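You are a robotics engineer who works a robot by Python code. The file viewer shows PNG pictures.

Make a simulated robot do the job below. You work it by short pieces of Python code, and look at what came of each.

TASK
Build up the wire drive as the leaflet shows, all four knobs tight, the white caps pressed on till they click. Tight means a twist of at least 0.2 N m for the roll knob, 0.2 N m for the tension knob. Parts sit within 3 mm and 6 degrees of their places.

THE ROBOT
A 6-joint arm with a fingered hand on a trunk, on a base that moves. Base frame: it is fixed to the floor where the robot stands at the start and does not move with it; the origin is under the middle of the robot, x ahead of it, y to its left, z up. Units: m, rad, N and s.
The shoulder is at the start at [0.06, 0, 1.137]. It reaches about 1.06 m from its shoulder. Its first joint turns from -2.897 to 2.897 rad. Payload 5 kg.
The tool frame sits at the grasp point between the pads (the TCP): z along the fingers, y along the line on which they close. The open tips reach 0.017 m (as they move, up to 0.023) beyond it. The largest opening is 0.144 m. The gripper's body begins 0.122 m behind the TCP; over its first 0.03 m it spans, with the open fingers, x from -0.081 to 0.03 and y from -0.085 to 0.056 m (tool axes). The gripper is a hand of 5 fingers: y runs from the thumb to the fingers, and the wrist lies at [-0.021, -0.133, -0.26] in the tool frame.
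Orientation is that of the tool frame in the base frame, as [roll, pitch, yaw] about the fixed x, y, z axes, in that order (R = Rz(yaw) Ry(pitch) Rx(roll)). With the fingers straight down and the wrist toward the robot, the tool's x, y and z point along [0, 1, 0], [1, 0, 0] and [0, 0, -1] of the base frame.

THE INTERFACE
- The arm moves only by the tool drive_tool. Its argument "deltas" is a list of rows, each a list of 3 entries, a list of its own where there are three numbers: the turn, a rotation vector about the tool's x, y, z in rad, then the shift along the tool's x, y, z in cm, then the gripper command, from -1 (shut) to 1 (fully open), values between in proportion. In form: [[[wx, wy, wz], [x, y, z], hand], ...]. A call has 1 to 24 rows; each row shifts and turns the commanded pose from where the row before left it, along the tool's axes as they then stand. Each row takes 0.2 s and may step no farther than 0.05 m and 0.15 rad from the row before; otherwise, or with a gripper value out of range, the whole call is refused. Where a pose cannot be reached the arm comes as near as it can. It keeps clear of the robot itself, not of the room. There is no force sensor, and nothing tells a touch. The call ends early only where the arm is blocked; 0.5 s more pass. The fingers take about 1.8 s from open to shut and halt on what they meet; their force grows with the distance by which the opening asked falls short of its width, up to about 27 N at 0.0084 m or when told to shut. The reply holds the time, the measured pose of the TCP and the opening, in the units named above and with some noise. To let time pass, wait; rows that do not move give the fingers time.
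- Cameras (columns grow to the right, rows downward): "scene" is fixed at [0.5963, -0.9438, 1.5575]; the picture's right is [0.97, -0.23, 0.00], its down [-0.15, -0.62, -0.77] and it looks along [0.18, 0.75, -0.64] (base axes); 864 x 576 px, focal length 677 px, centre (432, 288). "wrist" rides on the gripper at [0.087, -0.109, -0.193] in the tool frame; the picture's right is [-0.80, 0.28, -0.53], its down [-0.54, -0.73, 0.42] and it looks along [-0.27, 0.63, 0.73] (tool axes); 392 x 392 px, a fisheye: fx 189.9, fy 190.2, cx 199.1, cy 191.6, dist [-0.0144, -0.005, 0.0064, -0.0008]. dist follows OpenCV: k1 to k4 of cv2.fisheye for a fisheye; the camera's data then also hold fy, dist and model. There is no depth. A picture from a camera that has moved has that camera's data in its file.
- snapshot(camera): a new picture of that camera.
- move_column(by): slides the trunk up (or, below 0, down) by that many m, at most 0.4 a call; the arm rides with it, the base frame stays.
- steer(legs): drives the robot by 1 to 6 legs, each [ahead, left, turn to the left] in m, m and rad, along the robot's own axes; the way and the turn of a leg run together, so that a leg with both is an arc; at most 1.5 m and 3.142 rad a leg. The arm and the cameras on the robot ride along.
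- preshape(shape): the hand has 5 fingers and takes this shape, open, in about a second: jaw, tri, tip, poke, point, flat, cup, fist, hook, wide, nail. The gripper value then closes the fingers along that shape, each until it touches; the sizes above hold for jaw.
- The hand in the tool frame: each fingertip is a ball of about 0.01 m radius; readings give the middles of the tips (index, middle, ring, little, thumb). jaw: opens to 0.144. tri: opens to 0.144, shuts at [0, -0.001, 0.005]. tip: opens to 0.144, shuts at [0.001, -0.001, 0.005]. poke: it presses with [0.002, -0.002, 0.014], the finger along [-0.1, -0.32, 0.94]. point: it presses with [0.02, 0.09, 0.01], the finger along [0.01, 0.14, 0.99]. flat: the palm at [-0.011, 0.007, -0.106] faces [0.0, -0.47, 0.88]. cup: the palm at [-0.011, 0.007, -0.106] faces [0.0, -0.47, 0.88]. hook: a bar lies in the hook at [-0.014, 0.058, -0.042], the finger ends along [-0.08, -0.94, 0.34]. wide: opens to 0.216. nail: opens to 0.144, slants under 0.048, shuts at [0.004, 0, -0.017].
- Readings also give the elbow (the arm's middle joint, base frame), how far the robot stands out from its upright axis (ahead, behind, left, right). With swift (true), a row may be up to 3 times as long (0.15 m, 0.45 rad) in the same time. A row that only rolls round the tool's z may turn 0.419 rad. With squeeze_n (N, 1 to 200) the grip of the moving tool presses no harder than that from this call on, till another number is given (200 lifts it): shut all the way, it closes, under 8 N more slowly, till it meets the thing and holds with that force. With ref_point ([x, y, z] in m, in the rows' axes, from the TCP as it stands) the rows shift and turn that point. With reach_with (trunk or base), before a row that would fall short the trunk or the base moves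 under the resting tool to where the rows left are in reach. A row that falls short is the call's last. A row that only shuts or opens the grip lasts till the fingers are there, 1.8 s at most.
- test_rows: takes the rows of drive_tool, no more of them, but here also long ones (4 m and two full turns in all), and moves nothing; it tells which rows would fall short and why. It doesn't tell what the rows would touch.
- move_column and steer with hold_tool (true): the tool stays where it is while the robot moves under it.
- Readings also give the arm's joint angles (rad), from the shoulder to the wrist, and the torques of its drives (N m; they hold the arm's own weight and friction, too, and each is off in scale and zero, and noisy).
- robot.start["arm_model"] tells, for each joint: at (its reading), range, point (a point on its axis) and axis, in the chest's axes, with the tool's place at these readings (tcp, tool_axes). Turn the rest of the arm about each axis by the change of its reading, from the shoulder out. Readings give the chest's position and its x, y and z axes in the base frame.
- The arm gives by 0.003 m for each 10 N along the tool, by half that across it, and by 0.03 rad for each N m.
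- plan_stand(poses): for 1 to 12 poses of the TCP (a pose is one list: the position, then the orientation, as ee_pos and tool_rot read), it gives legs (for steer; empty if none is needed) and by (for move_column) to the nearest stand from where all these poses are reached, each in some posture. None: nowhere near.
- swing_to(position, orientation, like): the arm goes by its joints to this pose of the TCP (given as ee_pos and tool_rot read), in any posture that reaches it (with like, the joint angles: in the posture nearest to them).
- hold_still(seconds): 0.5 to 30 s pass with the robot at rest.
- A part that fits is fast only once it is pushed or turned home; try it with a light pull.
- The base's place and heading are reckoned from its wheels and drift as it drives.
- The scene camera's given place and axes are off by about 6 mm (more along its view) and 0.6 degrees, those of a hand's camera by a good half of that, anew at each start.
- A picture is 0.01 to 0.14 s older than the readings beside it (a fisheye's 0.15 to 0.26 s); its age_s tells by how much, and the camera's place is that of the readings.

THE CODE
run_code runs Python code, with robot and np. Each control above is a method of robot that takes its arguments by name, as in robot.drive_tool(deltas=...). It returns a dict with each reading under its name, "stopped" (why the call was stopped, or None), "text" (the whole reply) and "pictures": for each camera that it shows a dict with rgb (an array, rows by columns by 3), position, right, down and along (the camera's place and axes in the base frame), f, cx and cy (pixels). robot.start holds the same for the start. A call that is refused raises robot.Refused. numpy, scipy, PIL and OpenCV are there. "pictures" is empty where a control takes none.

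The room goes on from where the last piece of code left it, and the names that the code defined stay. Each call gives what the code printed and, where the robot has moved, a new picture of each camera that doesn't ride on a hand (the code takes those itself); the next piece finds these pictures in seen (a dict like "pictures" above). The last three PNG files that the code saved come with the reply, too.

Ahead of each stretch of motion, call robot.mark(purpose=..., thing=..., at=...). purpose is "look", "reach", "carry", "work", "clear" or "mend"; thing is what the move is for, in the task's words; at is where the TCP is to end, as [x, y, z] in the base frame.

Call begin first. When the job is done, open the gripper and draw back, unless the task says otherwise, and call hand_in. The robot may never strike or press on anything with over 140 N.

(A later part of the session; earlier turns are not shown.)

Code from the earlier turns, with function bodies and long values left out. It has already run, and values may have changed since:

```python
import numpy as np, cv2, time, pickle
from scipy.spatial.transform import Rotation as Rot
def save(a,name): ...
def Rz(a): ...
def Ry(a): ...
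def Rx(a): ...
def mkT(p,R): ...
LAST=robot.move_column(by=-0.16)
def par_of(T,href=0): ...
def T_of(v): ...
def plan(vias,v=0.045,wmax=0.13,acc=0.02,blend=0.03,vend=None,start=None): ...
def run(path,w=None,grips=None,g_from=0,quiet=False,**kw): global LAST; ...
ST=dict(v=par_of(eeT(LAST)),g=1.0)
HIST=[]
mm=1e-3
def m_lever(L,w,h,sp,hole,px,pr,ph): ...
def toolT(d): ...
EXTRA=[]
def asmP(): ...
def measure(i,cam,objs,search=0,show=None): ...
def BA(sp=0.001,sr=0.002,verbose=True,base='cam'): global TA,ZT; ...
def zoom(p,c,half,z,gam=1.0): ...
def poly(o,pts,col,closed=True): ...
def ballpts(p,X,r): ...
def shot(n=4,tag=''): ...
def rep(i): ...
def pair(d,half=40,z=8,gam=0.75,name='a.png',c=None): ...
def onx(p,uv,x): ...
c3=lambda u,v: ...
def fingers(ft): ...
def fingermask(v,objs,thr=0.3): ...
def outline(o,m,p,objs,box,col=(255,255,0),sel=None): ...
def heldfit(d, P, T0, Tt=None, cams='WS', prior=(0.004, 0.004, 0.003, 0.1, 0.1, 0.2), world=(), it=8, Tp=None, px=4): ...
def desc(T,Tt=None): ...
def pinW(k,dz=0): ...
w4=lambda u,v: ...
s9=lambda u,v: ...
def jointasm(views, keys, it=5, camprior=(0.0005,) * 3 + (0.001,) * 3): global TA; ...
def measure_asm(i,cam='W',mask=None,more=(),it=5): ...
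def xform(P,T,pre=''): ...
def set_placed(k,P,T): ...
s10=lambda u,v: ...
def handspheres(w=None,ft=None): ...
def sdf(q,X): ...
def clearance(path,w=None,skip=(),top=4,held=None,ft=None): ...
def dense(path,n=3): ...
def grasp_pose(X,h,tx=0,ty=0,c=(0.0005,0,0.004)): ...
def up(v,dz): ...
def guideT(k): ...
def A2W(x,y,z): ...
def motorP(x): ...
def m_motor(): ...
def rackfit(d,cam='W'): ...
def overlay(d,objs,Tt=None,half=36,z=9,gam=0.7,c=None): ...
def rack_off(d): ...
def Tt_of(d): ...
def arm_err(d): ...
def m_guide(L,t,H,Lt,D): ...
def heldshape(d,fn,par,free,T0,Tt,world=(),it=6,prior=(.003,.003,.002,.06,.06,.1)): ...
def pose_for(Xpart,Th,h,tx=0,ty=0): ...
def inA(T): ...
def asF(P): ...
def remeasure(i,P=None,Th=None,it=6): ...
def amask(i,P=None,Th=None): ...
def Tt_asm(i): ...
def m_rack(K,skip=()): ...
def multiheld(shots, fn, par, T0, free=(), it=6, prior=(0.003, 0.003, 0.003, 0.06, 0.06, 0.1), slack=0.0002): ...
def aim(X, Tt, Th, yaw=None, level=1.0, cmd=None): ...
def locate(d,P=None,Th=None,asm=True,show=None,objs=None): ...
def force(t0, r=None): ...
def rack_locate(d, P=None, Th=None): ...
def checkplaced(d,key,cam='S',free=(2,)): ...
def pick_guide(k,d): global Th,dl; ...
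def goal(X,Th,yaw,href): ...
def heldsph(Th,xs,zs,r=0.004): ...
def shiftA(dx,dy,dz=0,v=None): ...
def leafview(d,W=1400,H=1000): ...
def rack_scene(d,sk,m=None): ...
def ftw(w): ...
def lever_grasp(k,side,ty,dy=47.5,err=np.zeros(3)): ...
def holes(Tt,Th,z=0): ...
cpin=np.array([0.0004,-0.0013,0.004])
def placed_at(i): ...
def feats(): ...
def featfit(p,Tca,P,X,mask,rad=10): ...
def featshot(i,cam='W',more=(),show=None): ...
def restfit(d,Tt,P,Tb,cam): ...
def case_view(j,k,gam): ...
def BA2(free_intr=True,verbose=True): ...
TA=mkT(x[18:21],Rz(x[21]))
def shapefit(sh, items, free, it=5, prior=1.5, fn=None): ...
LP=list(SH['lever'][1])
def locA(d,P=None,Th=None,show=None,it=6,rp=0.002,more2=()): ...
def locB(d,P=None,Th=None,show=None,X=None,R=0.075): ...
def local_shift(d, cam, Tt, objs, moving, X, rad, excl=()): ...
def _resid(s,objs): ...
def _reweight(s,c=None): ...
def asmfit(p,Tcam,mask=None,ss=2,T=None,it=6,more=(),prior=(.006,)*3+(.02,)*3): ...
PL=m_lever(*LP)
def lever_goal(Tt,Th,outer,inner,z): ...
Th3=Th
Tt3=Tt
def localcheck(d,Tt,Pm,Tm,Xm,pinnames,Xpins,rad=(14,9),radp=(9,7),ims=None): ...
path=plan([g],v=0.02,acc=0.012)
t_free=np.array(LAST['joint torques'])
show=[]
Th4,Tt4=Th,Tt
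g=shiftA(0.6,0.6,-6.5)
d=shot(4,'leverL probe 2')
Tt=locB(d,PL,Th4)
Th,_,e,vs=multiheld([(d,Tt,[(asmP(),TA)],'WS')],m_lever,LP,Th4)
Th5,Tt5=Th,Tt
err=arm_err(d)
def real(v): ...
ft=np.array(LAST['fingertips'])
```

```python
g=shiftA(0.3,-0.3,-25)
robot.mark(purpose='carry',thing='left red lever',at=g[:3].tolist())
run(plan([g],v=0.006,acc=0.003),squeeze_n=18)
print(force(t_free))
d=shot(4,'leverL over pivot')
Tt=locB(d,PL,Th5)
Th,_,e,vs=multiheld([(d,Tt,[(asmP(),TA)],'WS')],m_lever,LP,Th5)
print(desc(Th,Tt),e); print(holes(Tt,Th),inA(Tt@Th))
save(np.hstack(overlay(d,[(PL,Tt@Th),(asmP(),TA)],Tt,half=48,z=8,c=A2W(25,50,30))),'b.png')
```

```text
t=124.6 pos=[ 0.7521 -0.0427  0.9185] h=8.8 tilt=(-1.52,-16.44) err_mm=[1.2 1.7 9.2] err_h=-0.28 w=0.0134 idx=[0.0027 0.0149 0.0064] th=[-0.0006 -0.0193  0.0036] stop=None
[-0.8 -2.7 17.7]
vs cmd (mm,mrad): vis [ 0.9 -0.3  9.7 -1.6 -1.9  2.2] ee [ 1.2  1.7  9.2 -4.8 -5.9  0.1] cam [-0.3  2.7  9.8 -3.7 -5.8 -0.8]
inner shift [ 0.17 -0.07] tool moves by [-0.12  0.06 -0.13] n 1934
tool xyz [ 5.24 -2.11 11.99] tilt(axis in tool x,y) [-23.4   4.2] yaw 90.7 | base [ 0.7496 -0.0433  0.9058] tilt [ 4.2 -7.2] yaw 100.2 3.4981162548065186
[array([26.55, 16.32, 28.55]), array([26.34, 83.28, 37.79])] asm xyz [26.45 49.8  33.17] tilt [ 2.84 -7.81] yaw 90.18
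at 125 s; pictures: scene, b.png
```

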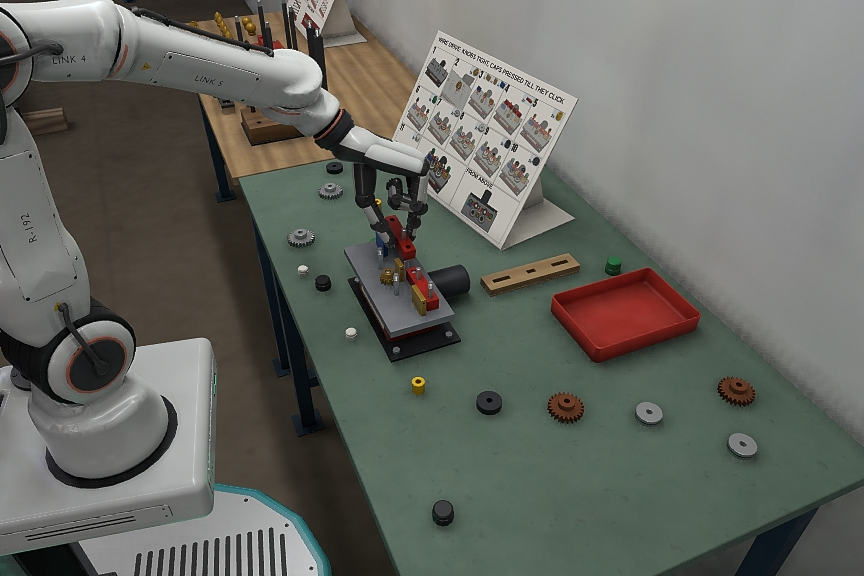

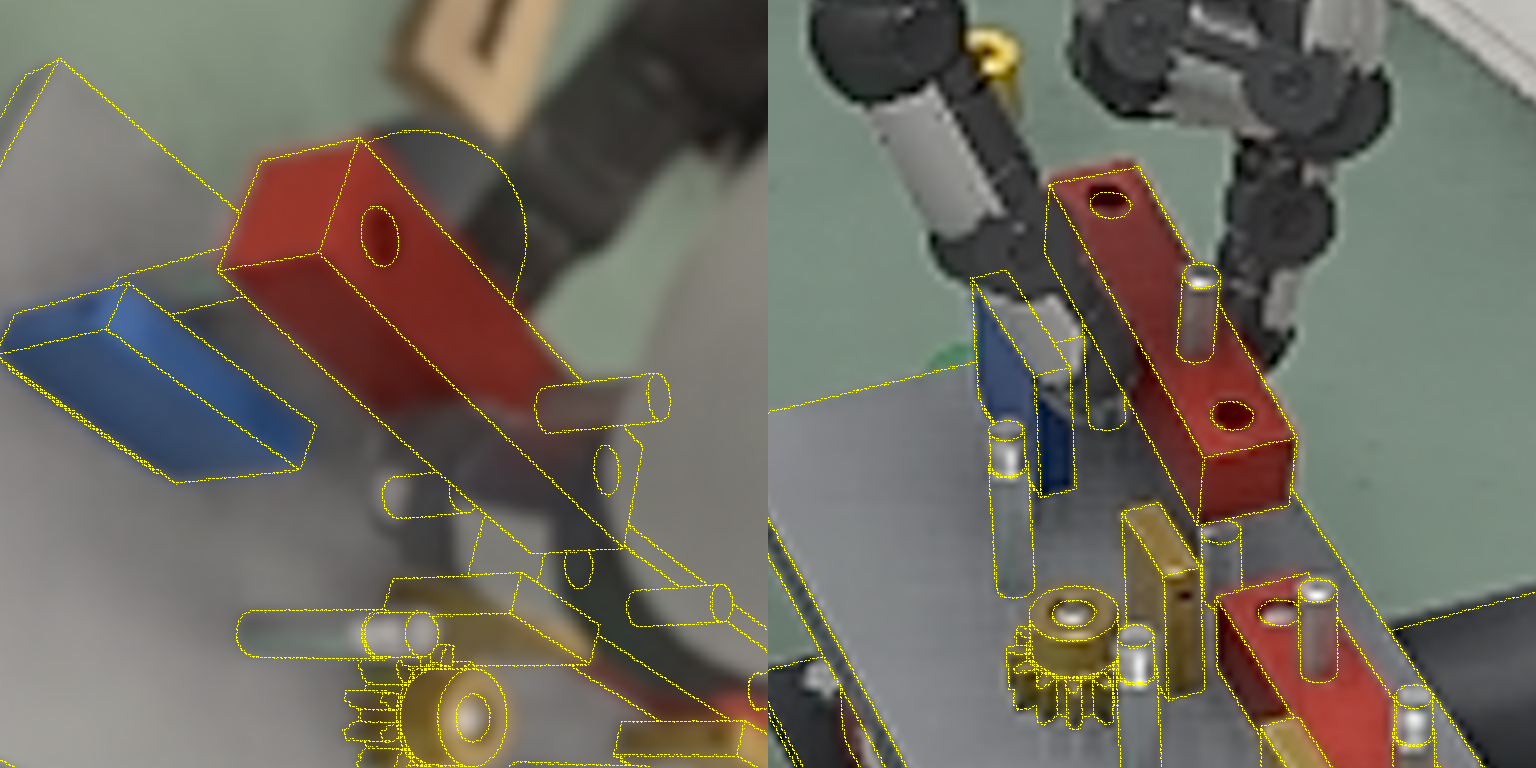

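```python
def lean(v,dty,c=None):
    c=cpin if c is None else np.array(c); T=T_of(v); X=(T@np.r_[c,1])[:3]; o=np.array(v,float); o[5]+=np.radians(dty); o[:3]=X-T_of(o)[:3,:3]@c; return o
Th6,Tt6=Th,Tt
g=lean(shiftA(0,-0.4,16),-4)
robot.mark(purpose='mend',thing='left red lever',at=g[:3].tolist())
run(plan([g],v=0.008,acc=0.005),squeeze_n=18)
print(force(t_free))
d=shot(4,'leverL unloaded')
T0=Th5@mkT([0,0,0],Ry(np.radians(-2)))
Tt=locB(d,PL,T0)
Th,_,e,vs=multiheld([(d,Tt,[(asmP(),TA)],'WS')],m_lever,LP,T0)
print(desc(T0));print(desc(Th,Tt),e); print(holes(Tt,Th),inA(Tt@Th))
save(np.hstack(overlay(d,[(PL,Tt@Th),(asmP(),TA)],Tt,half=48,z=8,c=A2W(25,50,40))),'b.png')
```

```text
t=125.8 pos=[ 0.7509 -0.0453  0.9251] h=9.0 tilt=(-1.24,-20.68) err_mm=[-0.  -0.8 -0.1] err_h=-0.10 w=0.0133 idx=[0.0027 0.0149 0.0064] th=[ 0.0004 -0.0201  0.0037] stop=None
[ 0.2  2.  -1.4]
vs cmd (mm,mrad): vis [ 0.3 -2.1  0.6  2.9 -0.9 -0.5] ee [-0.  -0.8 -0.1 -1.8 -0.9 -4.1] cam [-1.2  0.6  1.9  0.9 -1.5 -5.4]
inner shift [ 0.09 -0.04] tool moves by [-0.06  0.02 -0.07] n 2135
tool xyz [ 7.17 -2.8  14.96] tilt(axis in tool x,y) [-17.8   2.4] yaw 90.4
tool xyz [ 7.3  -2.69 10.98] tilt(axis in tool x,y) [-24.9   2.5] yaw 88.7 | base [ 0.7483 -0.0441  0.9129] tilt [ 2.3 -5. ] yaw 98.7 3.20788836479187
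[array([24.19, 15.65, 37.14]), array([25.83, 82.95, 43.34])] asm xyz [25.01 49.3  40.24] tilt [ 1.36 -5.28] yaw 88.60
at 126 s; pictures: scene, b.png
```

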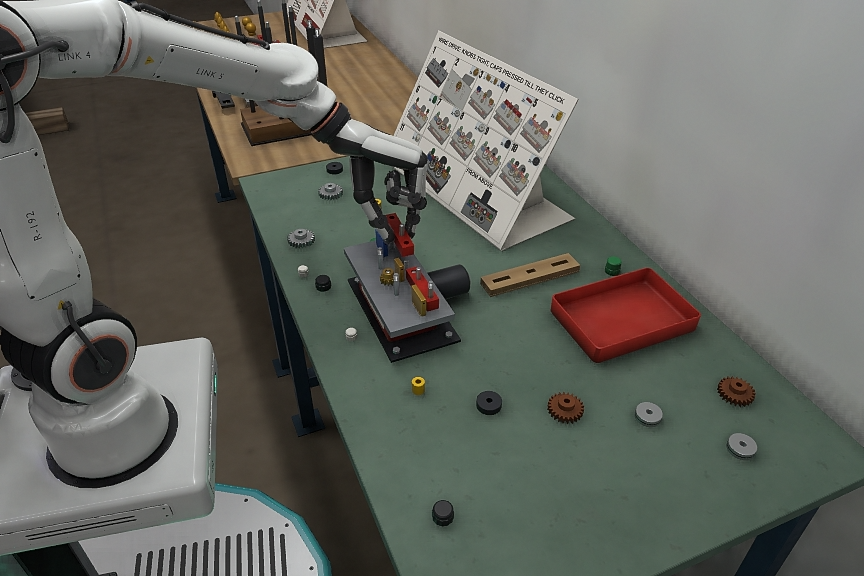

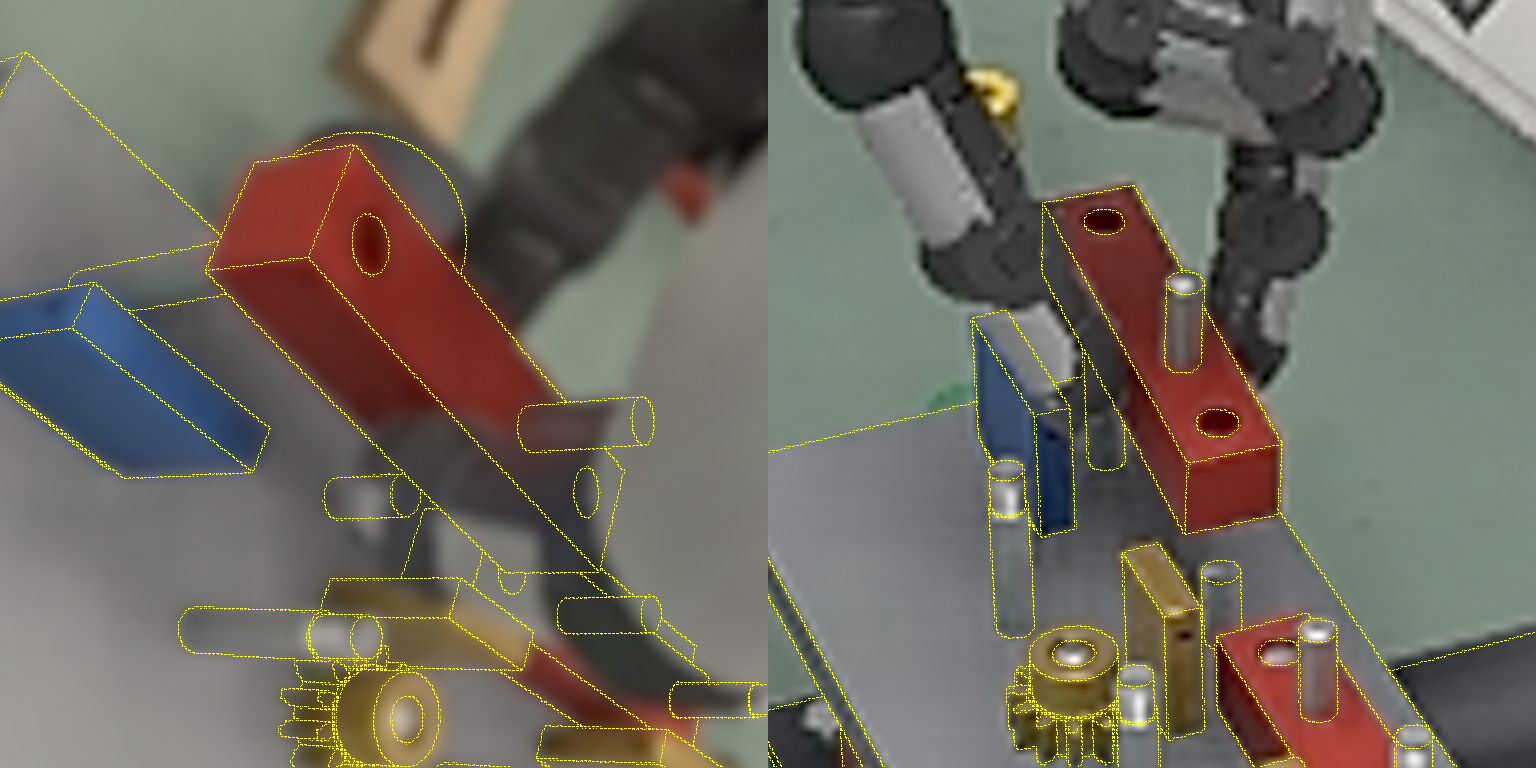

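```python
Th7,Tt7=Th,Tt
def lever_goal2(Tt,Th,outer,inner,z,lead=0,rollk=1.0):
    o=np.array(outer,float); i_=np.array(inner,float); e=(o-i_)/np.linalg.norm(o-i_)
    B=np.linalg.inv(TA)@Tt@Th; roll=Rot.from_matrix(B[:3,:3]).as_euler('ZYX')[2]*(1-rollk)
    R=Rz(np.arctan2(e[1],e[0]))@Ry(np.radians(lead))@Rx(roll); X=np.r_[o,z]*mm-R@np.array([LP[3]/2*mm,0,0])
    return par_of(TA@mkT(X,R)@np.linalg.inv(Tt@Th)@T_of(ST['v']),ST['v'][3])
g1=lever_goal2(Tt7,Th7,(25.3,82.7),(25.2,16),42.5,2.0,0.6); g2=shiftA(0,-0.2,-6.0,g1)
print(np.round(g1[:3],4),np.degrees(g1[3:]))
mid=(ST['v']+g1)/2
robot.mark(purpose='mend',thing='left red lever',at=g2[:3].tolist())
run([mid,g1,shiftA(0,-0.1,-2,g1),shiftA(0,-0.2,-4,g1),g2],squeeze_n=18)
print(force(t_free))
d=shot(4,'leverL at step')
Tt=locB(d,PL,Th7)
Th,_,e,vs=multiheld([(d,Tt,[(asmP(),TA)],'WS')],m_lever,LP,Th7)
print(desc(Th,Tt),e); print(holes(Tt,Th),inA(Tt@Th))
save(np.hstack(overlay(d,[(PL,Tt@Th),(asmP(),TA)],Tt,half=48,z=8,c=A2W(25,50,40))),'b.png')
```

```text
[ 0.7508 -0.0433  0.9287] [ 10.0136  -2.1258 -27.7077]
t=127.0 pos=[ 0.7518 -0.042   0.9249] h=10.3 tilt=(-2.15,-27.79) err_mm=[1.  1.5 2.2] err_h=0.25 w=0.0132 idx=[0.0027 0.0149 0.0064] th=[ 0.0004 -0.0201  0.0037] stop=None
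[ 0.6  1.2 -1.3]
vs cmd (mm,mrad): vis [ 1.4 -1.   1.9  4.5 -0.   1.1] ee [ 1.   1.5  2.2  4.4 -0.5 -1.4] cam [-0.   1.9  0.8  3.3 -0.7  1.8]
inner shift [ 0.07 -0.01] tool moves by [-0.03  0.02 -0.06] n 2367
tool xyz [ 8.27 -2.69 11.19] tilt(axis in tool x,y) [-27.9   2.6] yaw 89.5 | base [ 0.7496 -0.0428  0.9107] tilt [ 1.  -1.4] yaw 100.9 3.557938575744629
[array([27.  , 16.55, 37.16]), array([25.99, 84.12, 38.97])] asm xyz [26.49 50.33 38.07] tilt [ 0.76 -1.52] yaw 90.85
at 127 s; pictures: scene, b.png
```

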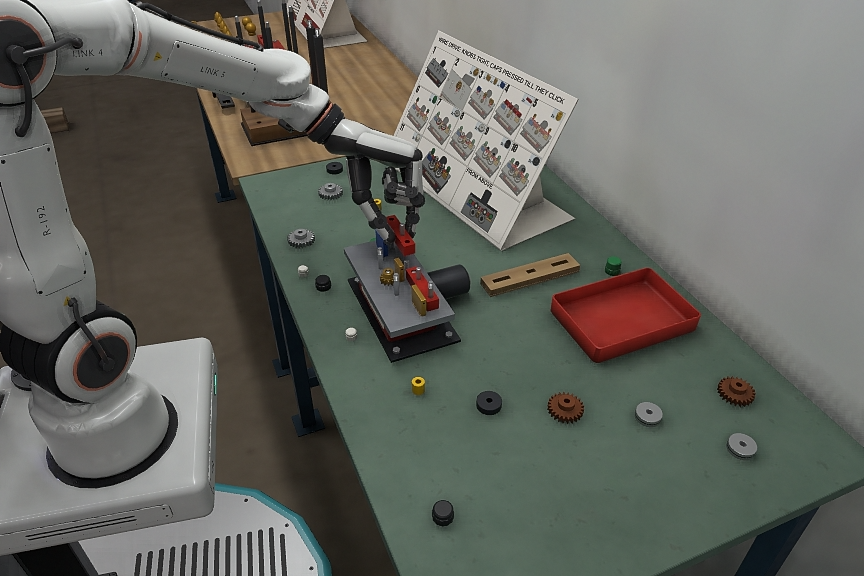

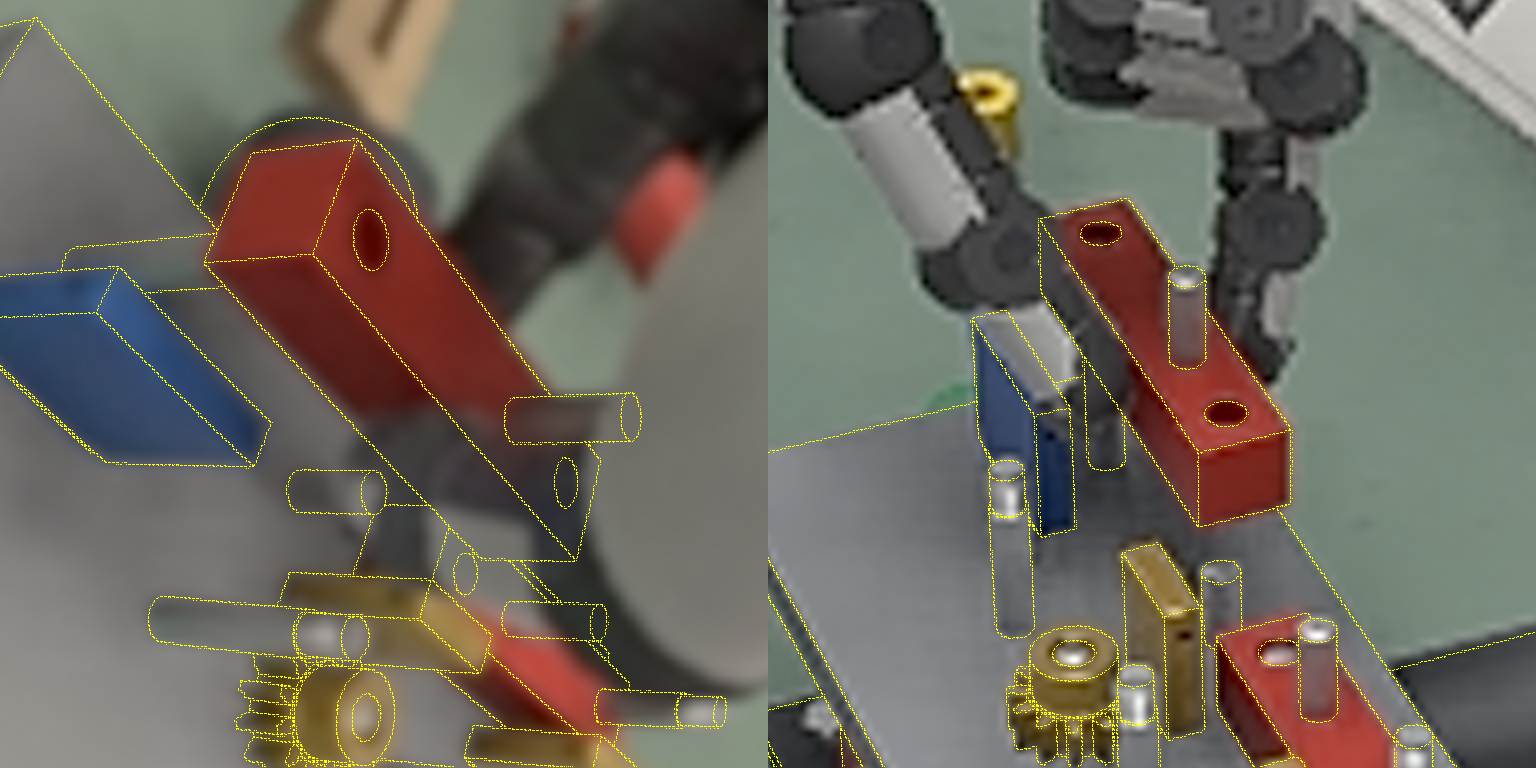

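```python
Th8,Tt8=Th,Tt; t8=np.array(LAST['joint torques'])
g=shiftA(-1.1,-1.2,-0.8)
robot.mark(purpose='mend',thing='left red lever',at=g[:3].tolist())
run([shiftA(-0.6,-0.7,0),shiftA(-1.1,-1.2,0),g],squeeze_n=18)
print(force(t8))
def lookL(tag,T0,c=(25,50,40)):
    d=shot(4,tag); Tt=locB(d,PL,T0)
    Th,_,e,vs=multiheld([(d,Tt,[(asmP(),TA)],'WS')],m_lever,LP,T0)
    print(desc(Th,Tt),e); print(holes(Tt,Th),inA(Tt@Th))
    save(np.hstack(overlay(d,[(PL,Tt@Th),(asmP(),TA)],Tt,half=48,z=8,c=A2W(*c))),'b.png'); return d,Tt,Th
d,Tt,Th=lookL('leverL at step 2',Th8)
```

```text
t=128.0 pos=[ 0.751  -0.043   0.9231] h=10.2 tilt=(-2.15,-27.67) err_mm=[1.1 1.9 1.2] err_h=0.14 w=0.0133 idx=[0.0027 0.0149 0.0064] th=[ 0.0004 -0.0201  0.0037] stop=None
[ 0.9  1.2 -0.3]
vs cmd (mm,mrad): vis [ 1.4 -1.   0.9  4.7 -0.1  1.8] ee [ 1.1  1.9  1.2  2.4 -0.5  0.6] cam [-0.3  2.1  1.   3.7 -0.2  1.3]
inner shift [-0.03 -0.09] tool moves by [-0.05 -0.08  0.03] n 2344
tool xyz [ 8.72 -2.68 10.14] tilt(axis in tool x,y) [-29.4   2.5] yaw 87.5 | base [ 0.7485 -0.0434  0.9097] tilt [ 1.3 -3.1] yaw 99.2 3.118818521499634
[array([24.81, 16.15, 35.1 ]), array([25.78, 83.63, 38.99])] asm xyz [25.3  49.89 37.04] tilt [ 0.72 -3.31] yaw 89.18
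at 128 s; pictures: scene, b.png
```

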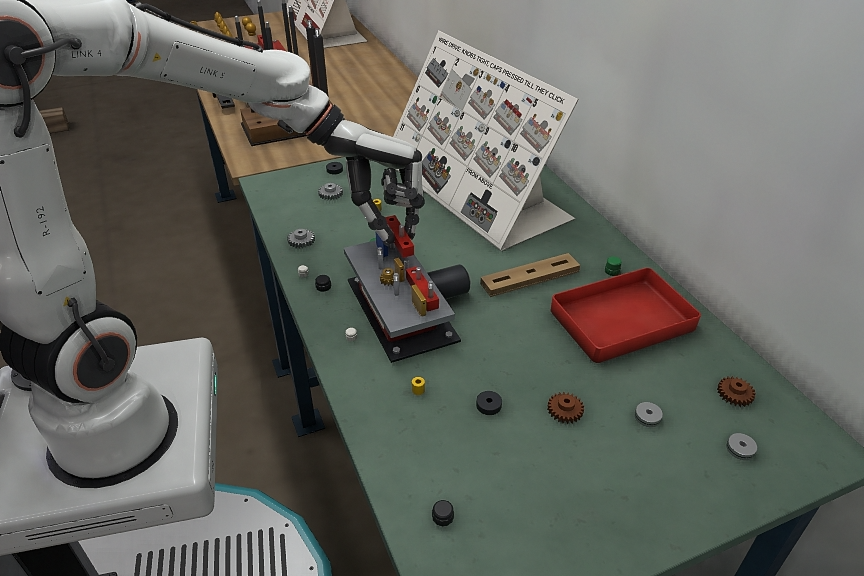

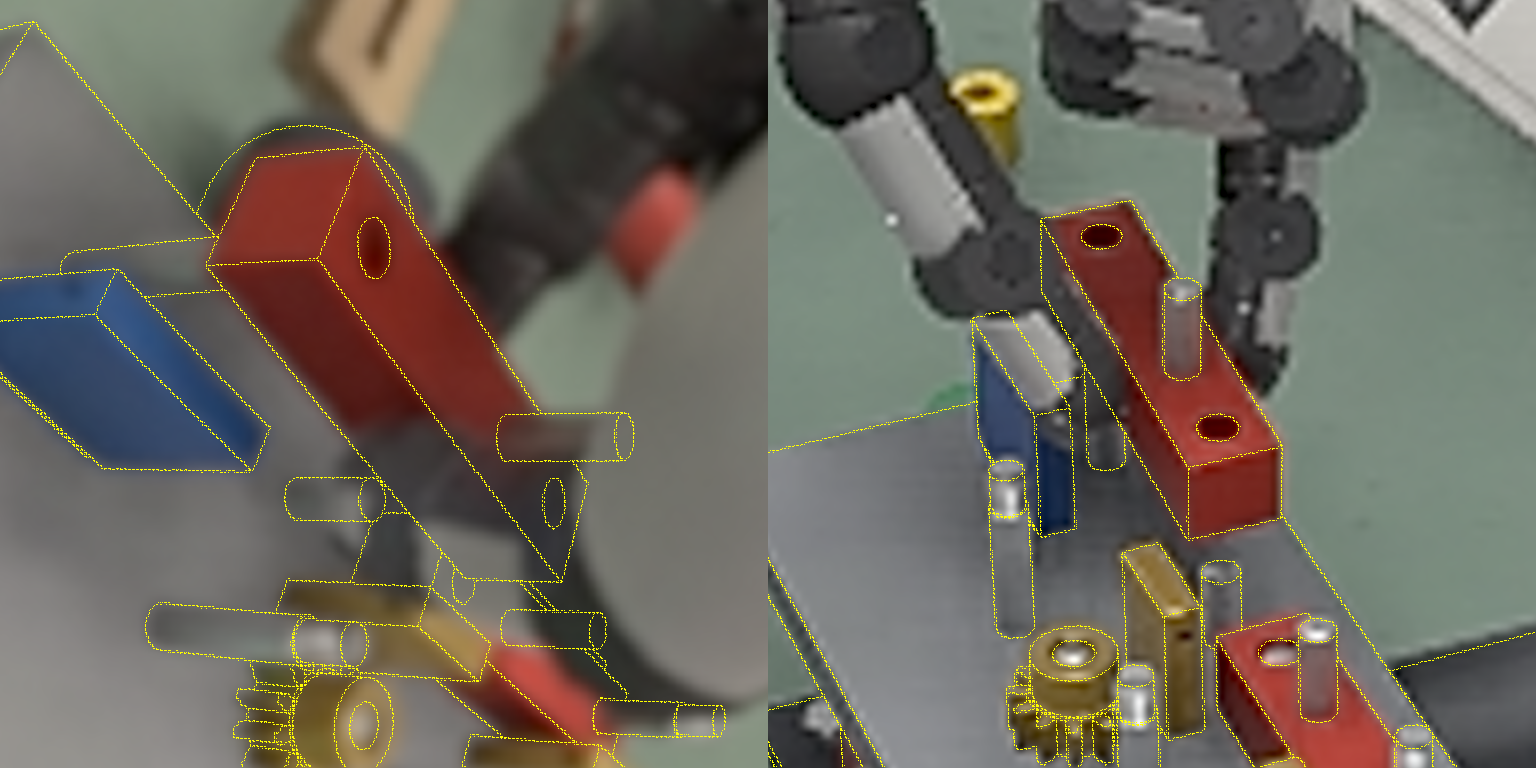

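```python
Th9,Tt9=Th,Tt; t9=np.array(LAST['joint torques'])
a1=shiftA(-0.5,-0.8,0); a2=shiftA(0.2,-1.4,-0.3); g=lean(shiftA(0.0,-1.4,-0.6),-2.5)
robot.mark(purpose='mend',thing='left red lever',at=g[:3].tolist())
run([a1,a2,g],squeeze_n=18)
print(force(t9))
d,Tt,Th=lookL('leverL at step 3',Th9)
```

```text
t=129.0 pos=[ 0.7514 -0.0433  0.9234] h=10.0 tilt=(-2.33,-30.14) err_mm=[1.2 2.8 2.2] err_h=-0.03 w=0.0133 idx=[0.0027 0.0149 0.0064] th=[ 0.0022 -0.02    0.0039] stop=None
[-1.7  4.3 -0.8]
vs cmd (mm,mrad): vis [ 1.3 -0.4  0.6  3.1 -0.1  5.4] ee [ 1.2  2.8  2.2 -0.6 -3.5  1.2] cam [ 0.2  2.8  1.3  1.6 -5.   2.4]
inner shift [-0.06 -0.07] tool moves by [-0.03 -0.07  0.05] n 2355
tool xyz [ 9.9  -2.6   8.86] tilt(axis in tool x,y) [-31.4   2.8] yaw 88.1 | base [ 0.7484 -0.0429  0.9092] tilt [ 1.6 -3.1] yaw 99.8 3.4705042839050293
[array([25.22, 16.66, 34.59]), array([25.53, 84.15, 38.48])] asm xyz [25.38 50.4  36.53] tilt [ 1.01 -3.3 ] yaw 89.74
at 129 s; pictures: scene, b.png
```

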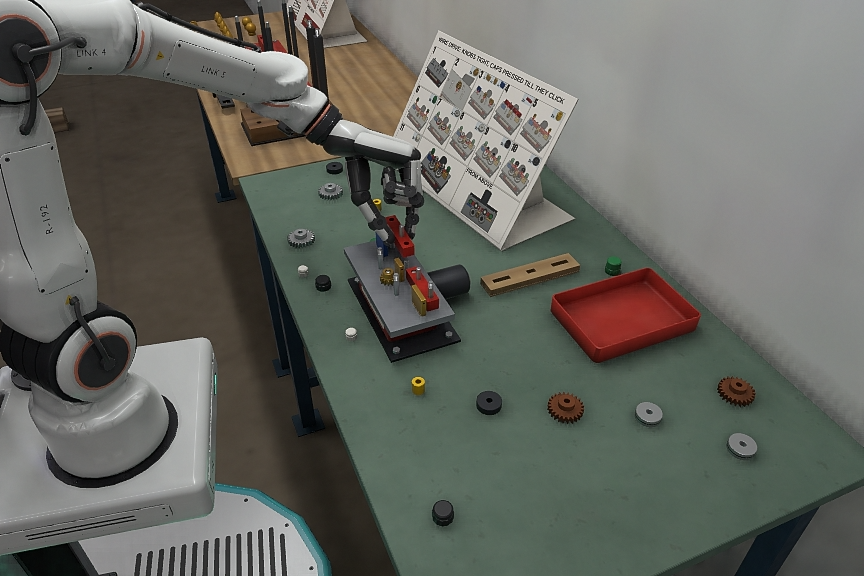

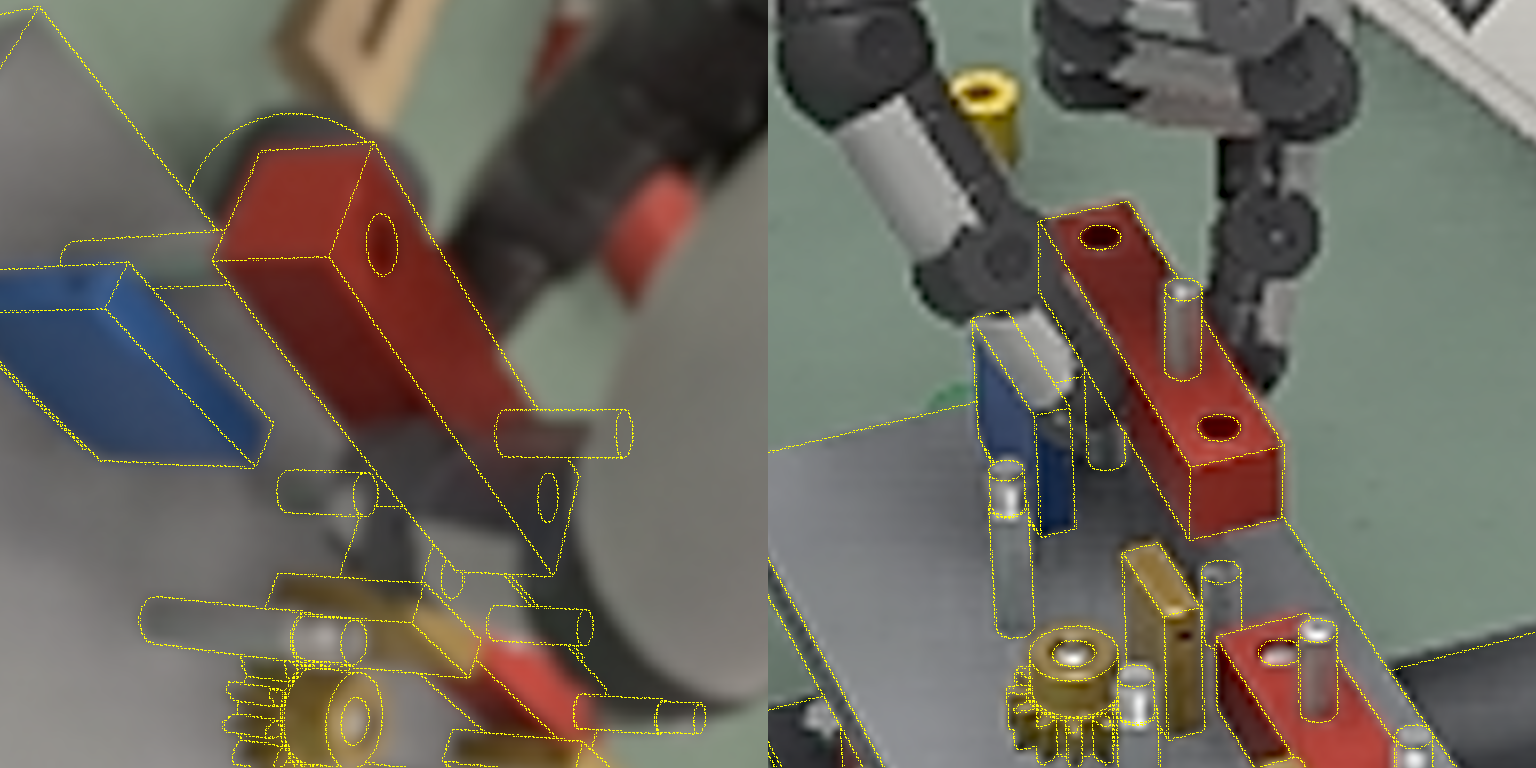

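```python
Th10,Tt10=Th,Tt; t10=np.array(LAST['joint torques'])
pp=[shiftA(0.8,0.3,0),shiftA(0.8,1.3,0),shiftA(0.8,2.0,-0.3),shiftA(0.8,2.6,-0.6),shiftA(0.8,3.1,-1.0)]
robot.mark(purpose='mend',thing='left red lever',at=pp[-1][:3].tolist())
run(pp,squeeze_n=18)
print(force(t10),force(t9),force(t8))
d,Tt,Th=lookL('leverL at step 4',Th10)
```

```text
t=130.4 pos=[ 0.7513 -0.0421  0.9199] h=10.2 tilt=(-2.27,-30.25) err_mm=[ 0.9  0.8 -0.3] err_h=0.14 w=0.0132 idx=[0.0027 0.0149 0.0064] th=[ 0.0011 -0.0201  0.0041] stop=None
[ 1.5 -5.2 -0.1] [-0.3 -0.9 -1. ] [ 0.6  0.3 -1.3]
vs cmd (mm,mrad): vis [ 0.7 -2.  -0.3  4.4 -0.1  0.2] ee [ 0.9  0.8 -0.3  2.4 -2.5 -0.8] cam [-0.7  1.6  0.7  1.5 -4.2 -3.7]
inner shift [ 0.11 -0.18] tool moves by [-0.17 -0.08 -0.09] n 2304
tool xyz [ 8.7  -2.27 10.31] tilt(axis in tool x,y) [-29.2   1.9] yaw 88.2 | base [ 0.7487 -0.0431  0.9065] tilt [ 0.1 -0.5] yaw 99.8 3.579667091369629
[array([25.4 , 16.44, 33.61]), array([25.71, 84.03, 34.16])] asm xyz [25.55 50.23 33.89] tilt [ 0.03 -0.47] yaw 89.74
at 130 s; pictures: scene, b.png
```

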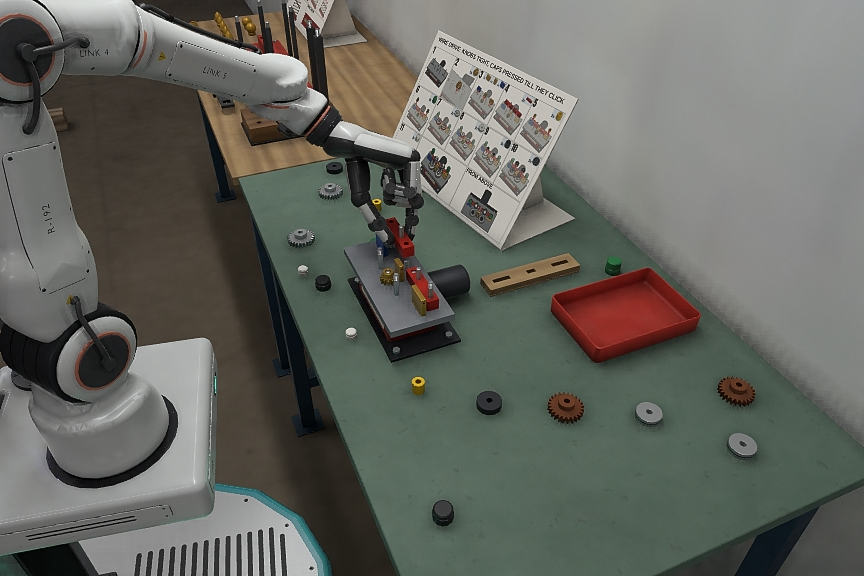

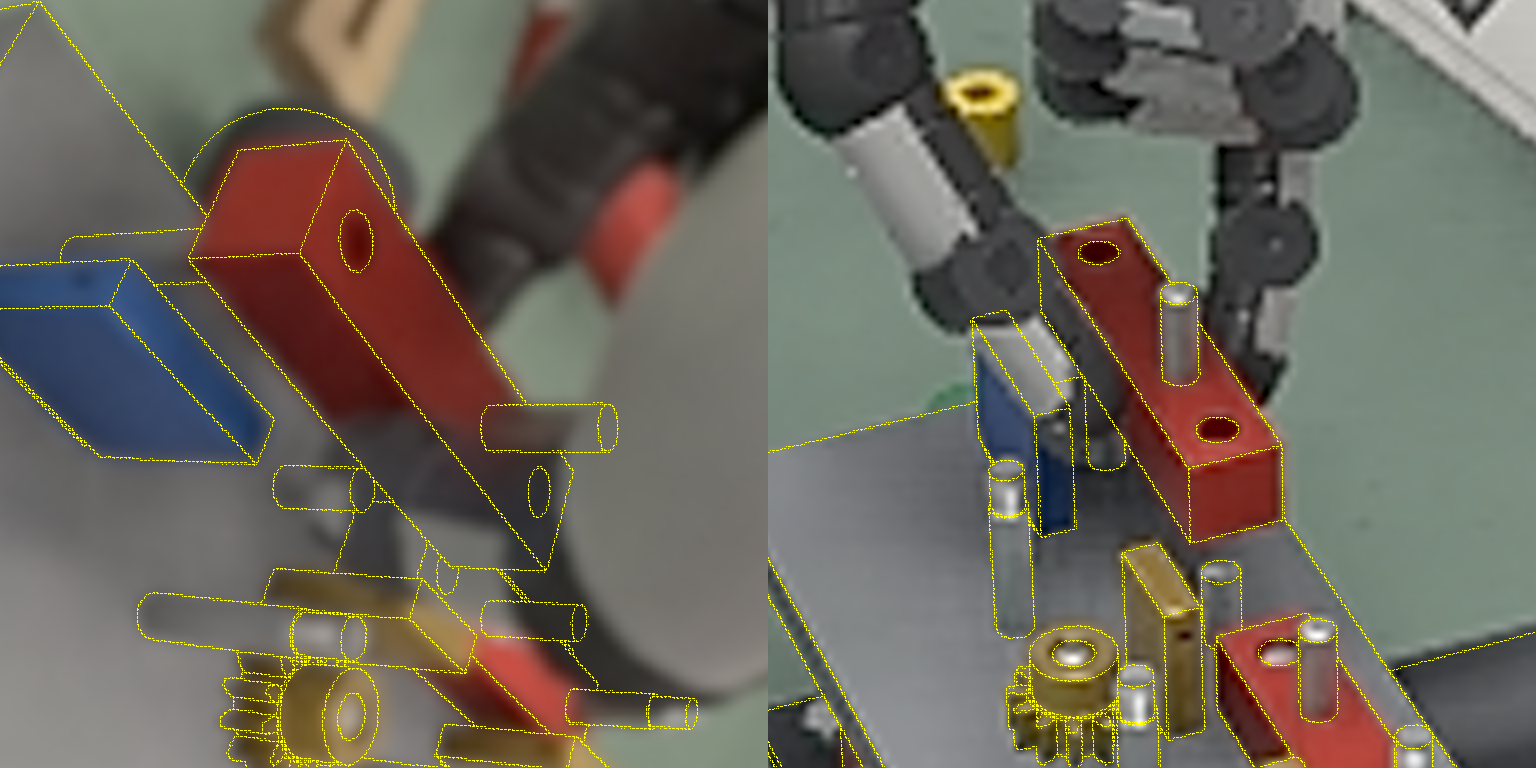

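```python
Th11,Tt11=Th,Tt; t11=np.array(LAST['joint torques']); err=arm_err(d); ft=np.array(LAST['fingertips'])
for dl in (0,5,10,15):
    print('lean',dl,[(round(33.9+dz),clearance([real(lean(shiftA(0,0,dz),dl))],ft=ft,top=1)[0][:2]) for dz in (0,-5,-10,-15,-19,-22,-25)])
print((np.linalg.inv(TA)@Tt@np.r_[ft[4],1])[:3]*1000,(np.linalg.inv(TA)@Tt@np.r_[ft[0],1])[:3]*1000)
print([q for q in EXTRA if 'blue' in q[1]])
```

```text
lean 0 [(34, ('blueg', 9.9)), (29, ('blueg', 7.3)), (24, ('blueg', 4.4)), (19, ('blueg', 1.0)), (15, ('blueg', -0.6)), (12, ('blueg', -1.4)), (9, ('blueg', -1.9))]
lean 5 [(34, ('blueg', 9.9)), (29, ('blueg', 7.3)), (24, ('blueg', 5.2)), (19, ('blueg', 2.1)), (15, ('blueg', 0.4)), (12, ('blueg', -0.1)), (9, ('blueg', -0.8))]
lean 10 [(34, ('blueg', 9.9)), (29, ('blueg', 7.3)), (24, ('blueg', 5.6)), (19, ('blueg', 3.1)), (15, ('blueg', 1.4)), (12, ('blueg', 0.9)), (9, ('blueg', 0.4))]
lean 15 [(34, ('blueg', 10.0)), (29, ('blueg', 7.4)), (24, ('blueg', 6.0)), (19, ('blueg', 4.0)), (15, ('blueg', 2.4)), (12, ('blueg', 1.8)), (9, ('blueg', 1.6))]
[ 7.517  46.3834 42.5021] [42.5749 47.3925 40.8359]
[('b', 'blueg', np.float64(0.006434616417795674), np.float64(0.08152382249460619), np.float64(0.0005), np.float64(0.0318), 0.0386, 0.0078, np.float64(1.5707963267948963))]
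at 130 s; pictures: none, as the robot has not moved
```

```python
g=shiftA(0.2,-0.3,-11)
robot.mark(purpose='carry',thing='left red lever',at=g[:3].tolist())
run([shiftA(0.1,-0.2,-2.5),shiftA(0.2,-0.3,-5.5)],squeeze_n=18); F=force(t11); print(F)
if F[2]<2.5:
    run([(ST['v']+g)/2,g],squeeze_n=18); print(force(t11))
d,Tt,Th=lookL('leverL on shank',Th11,(25,50,30))
```

```text
t=131.0 pos=[ 0.7511 -0.0421  0.9156] h=10.2 tilt=(-2.27,-30.25) err_mm=[0.4 1.1 0.9] err_h=0.14 w=0.0132 idx=[0.0027 0.0149 0.0064] th=[ 0.0011 -0.0201  0.0041] stop=None
[-0.2 -1.3  0.5]
t=131.7 pos=[ 0.7519 -0.0424  0.9098] h=10.2 tilt=(-2.27,-30.25) err_mm=[1.2 0.8 0.6] err_h=0.14 w=0.0132 idx=[0.0027 0.0149 0.0064] th=[ 0.0011 -0.0201  0.0041] stop=None
[-0.1  0.5 -0.6]
vs cmd (mm,mrad): vis [ 1.4 -1.7  2.1  4.4  0.   0.4] ee [ 1.2  0.8  0.6  2.4 -2.5 -0.8] cam [-0.8  1.7  0.6  4.3 -2.8 -0.9]
inner shift [-0.17 -0.05] tool moves by [ 0.03 -0.1   0.15] n 2063
tool xyz [ 8.77 -2.81 11.25] tilt(axis in tool x,y) [-29.9   1. ] yaw 88.9 | base [ 0.7494 -0.0435  0.8973] tilt [-0.6 -1.5] yaw 100.5 3.899200916290283
[array([26.39, 15.84, 23.82]), array([25.92, 83.42, 25.39])] asm xyz [26.16 49.63 24.6 ] tilt [-0.84 -1.33] yaw 90.40
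at 132 s; pictures: scene, b.png
```

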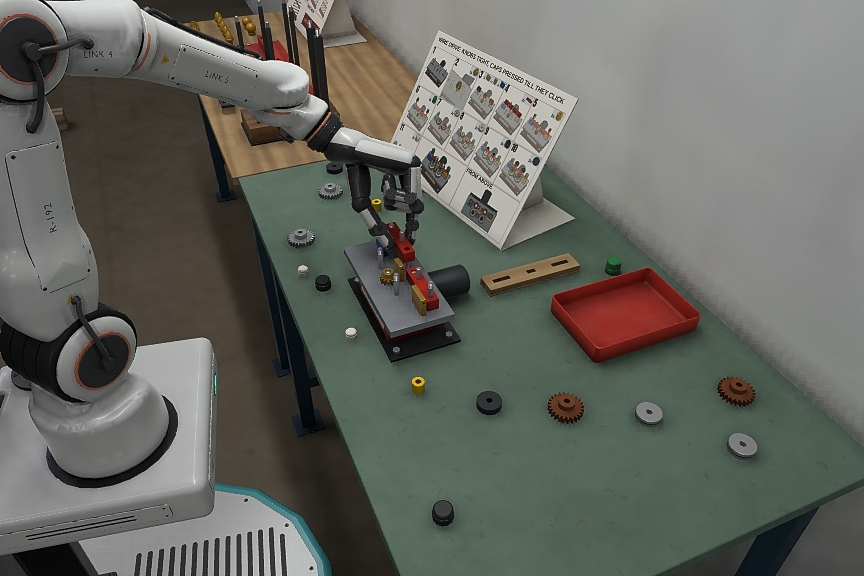

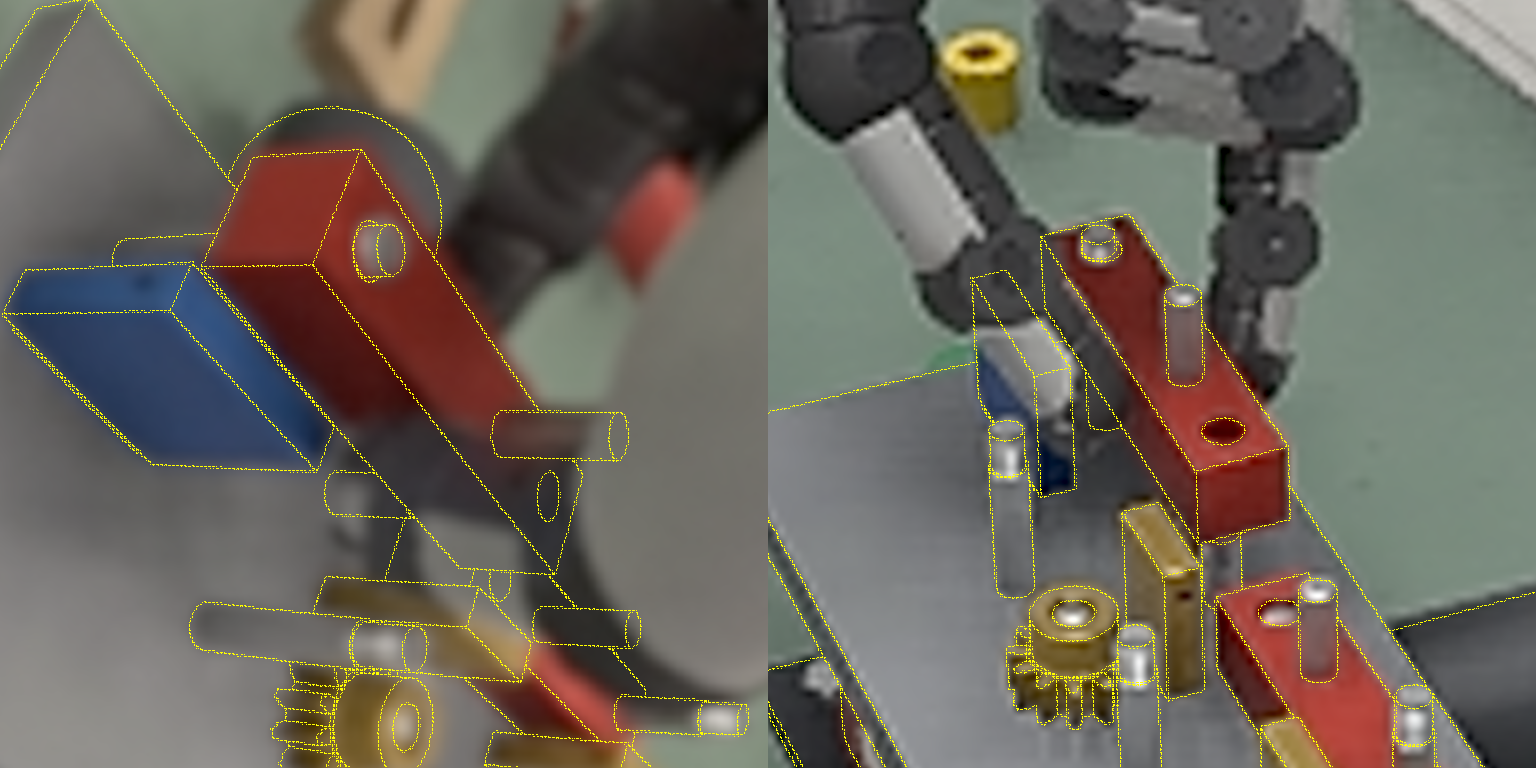

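```python
Th12,Tt12=Th,Tt; t12=np.array(LAST['joint torques']); c_=(0.001,0,0.002)
pp=[lean(ST['v'],a,c_) for a in (3,8,13,17.5,16,14)]
robot.mark(purpose='mend',thing='left red lever',at=pp[-1][:3].tolist())
run(pp,squeeze_n=18); print(force(t12),force(t_free))
T0=np.linalg.inv(T_of(ST['v']))@T_of(HIST[-2]['v'])@Th12
d,Tt,Th=lookL('leverL hand turned back',T0,(25,50,30))
```

```text
t=133.2 pos=[ 0.75   -0.0428  0.909 ] h=9.6 tilt=(-2.04,-16.10) err_mm=[-0.8  0.9 -0.2] err_h=-0.43 w=0.0132 idx=[0.0027 0.0149 0.0064] th=[ 0.0011 -0.0201  0.0041] stop=None
[ 1.  -6.5  2.1] [ 2.3 -4.  -1. ]
vs cmd (mm,mrad): vis [ 1.5 -1.6 -1.3  2.5 -0.5  4.2] ee [-0.8  0.9 -0.2 -7.6  1.5  1.9] cam [ 0.7  1.1  0.1 -5.7 -1.5  0.9]
inner shift [-0.36  0.05] tool moves by [ 0.18 -0.17  0.26] n 1795
tool xyz [ 6.64 -3.33 11.02] tilt(axis in tool x,y) [-18.3   2.9] yaw 90.4 | base [ 0.749  -0.0427  0.8957] tilt [ 1.3 -2.4] yaw 101.2 3.803256034851074
[array([26.67, 16.74, 21.44]), array([25.29, 84.25, 24.56])] asm xyz [25.98 50.49 23.  ] tilt [ 0.85 -2.63] yaw 91.17
at 133 s; pictures: scene, b.png
```

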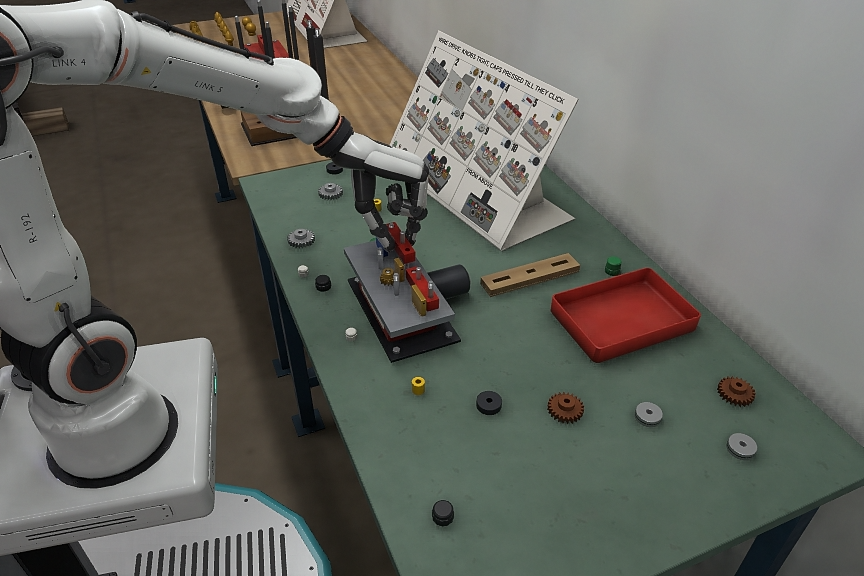

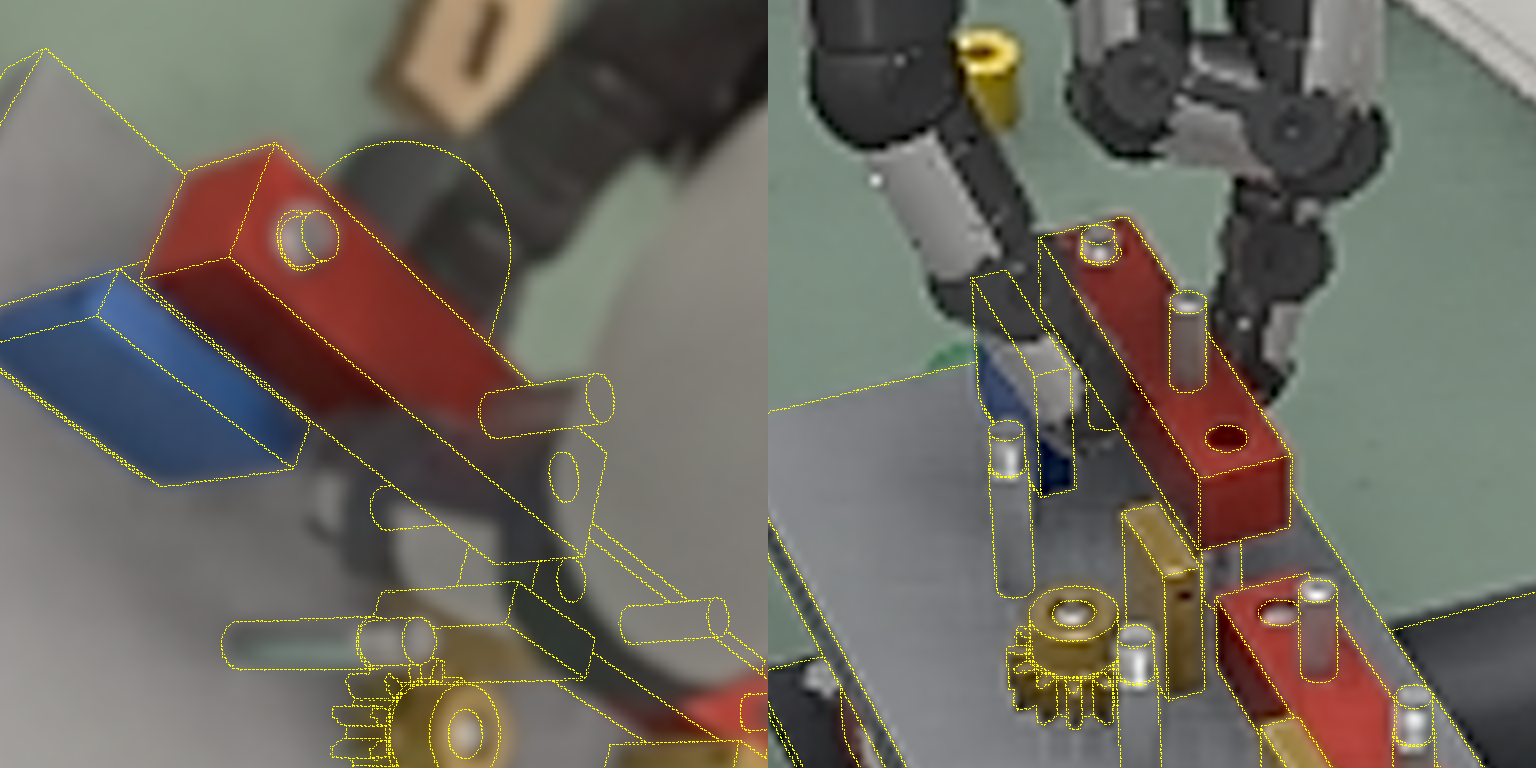

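```python
Th13,Tt13=Th,Tt; t13=np.array(LAST['joint torques'])
a1=lean(shiftA(-0.5,-0.8,0),-2.8,c_); a1[3]-=np.radians(0.6)
g=shiftA(0,0,-9,a1)
robot.mark(purpose='carry',thing='left red lever',at=g[:3].tolist())
run([a1,shiftA(0,0,-2,a1),shiftA(0,0,-4.2,a1)],squeeze_n=18); print(force(t13),force(t_free)); t14=np.array(LAST['joint torques'])
d,Tt,Th=lookL('leverL at pivot',Th13,(25,40,25))
```

```text
t=134.2 pos=[ 0.7518 -0.0431  0.9058] h=9.4 tilt=(-2.21,-18.96) err_mm=[1.4 1.4 0.8] err_h=-0.01 w=0.0147 idx=[0.0009 0.0148 0.0059] th=[ 0.0011 -0.0201  0.0041] stop=None
[-0.8  4.6  2.8] [1.6 0.6 1.8]
vs cmd (mm,mrad): vis [ 1.4 -0.5  1.5  3.6  0.1  1.7] ee [ 1.4  1.4  0.8 -0.1 -1.5  0.7] cam [-0.7  2.2  1.1  0.8 -2.1  0.5]
inner shift [-0.16  0.05] tool moves by [ 0.1  -0.05  0.12] n 1801
tool xyz [ 6.29 -3.24 11.62] tilt(axis in tool x,y) [-21.5   3.7] yaw 89.8 | base [ 0.7488 -0.0434  0.8935] tilt [ 2.2 -2.8] yaw 100.3 3.554379940032959
[array([25.73, 16.14, 18.97]), array([25.48, 83.64, 22.65])] asm xyz [25.6  49.89 20.81] tilt [ 1.69 -3.11] yaw 90.21
at 134 s; pictures: scene, b.png
```

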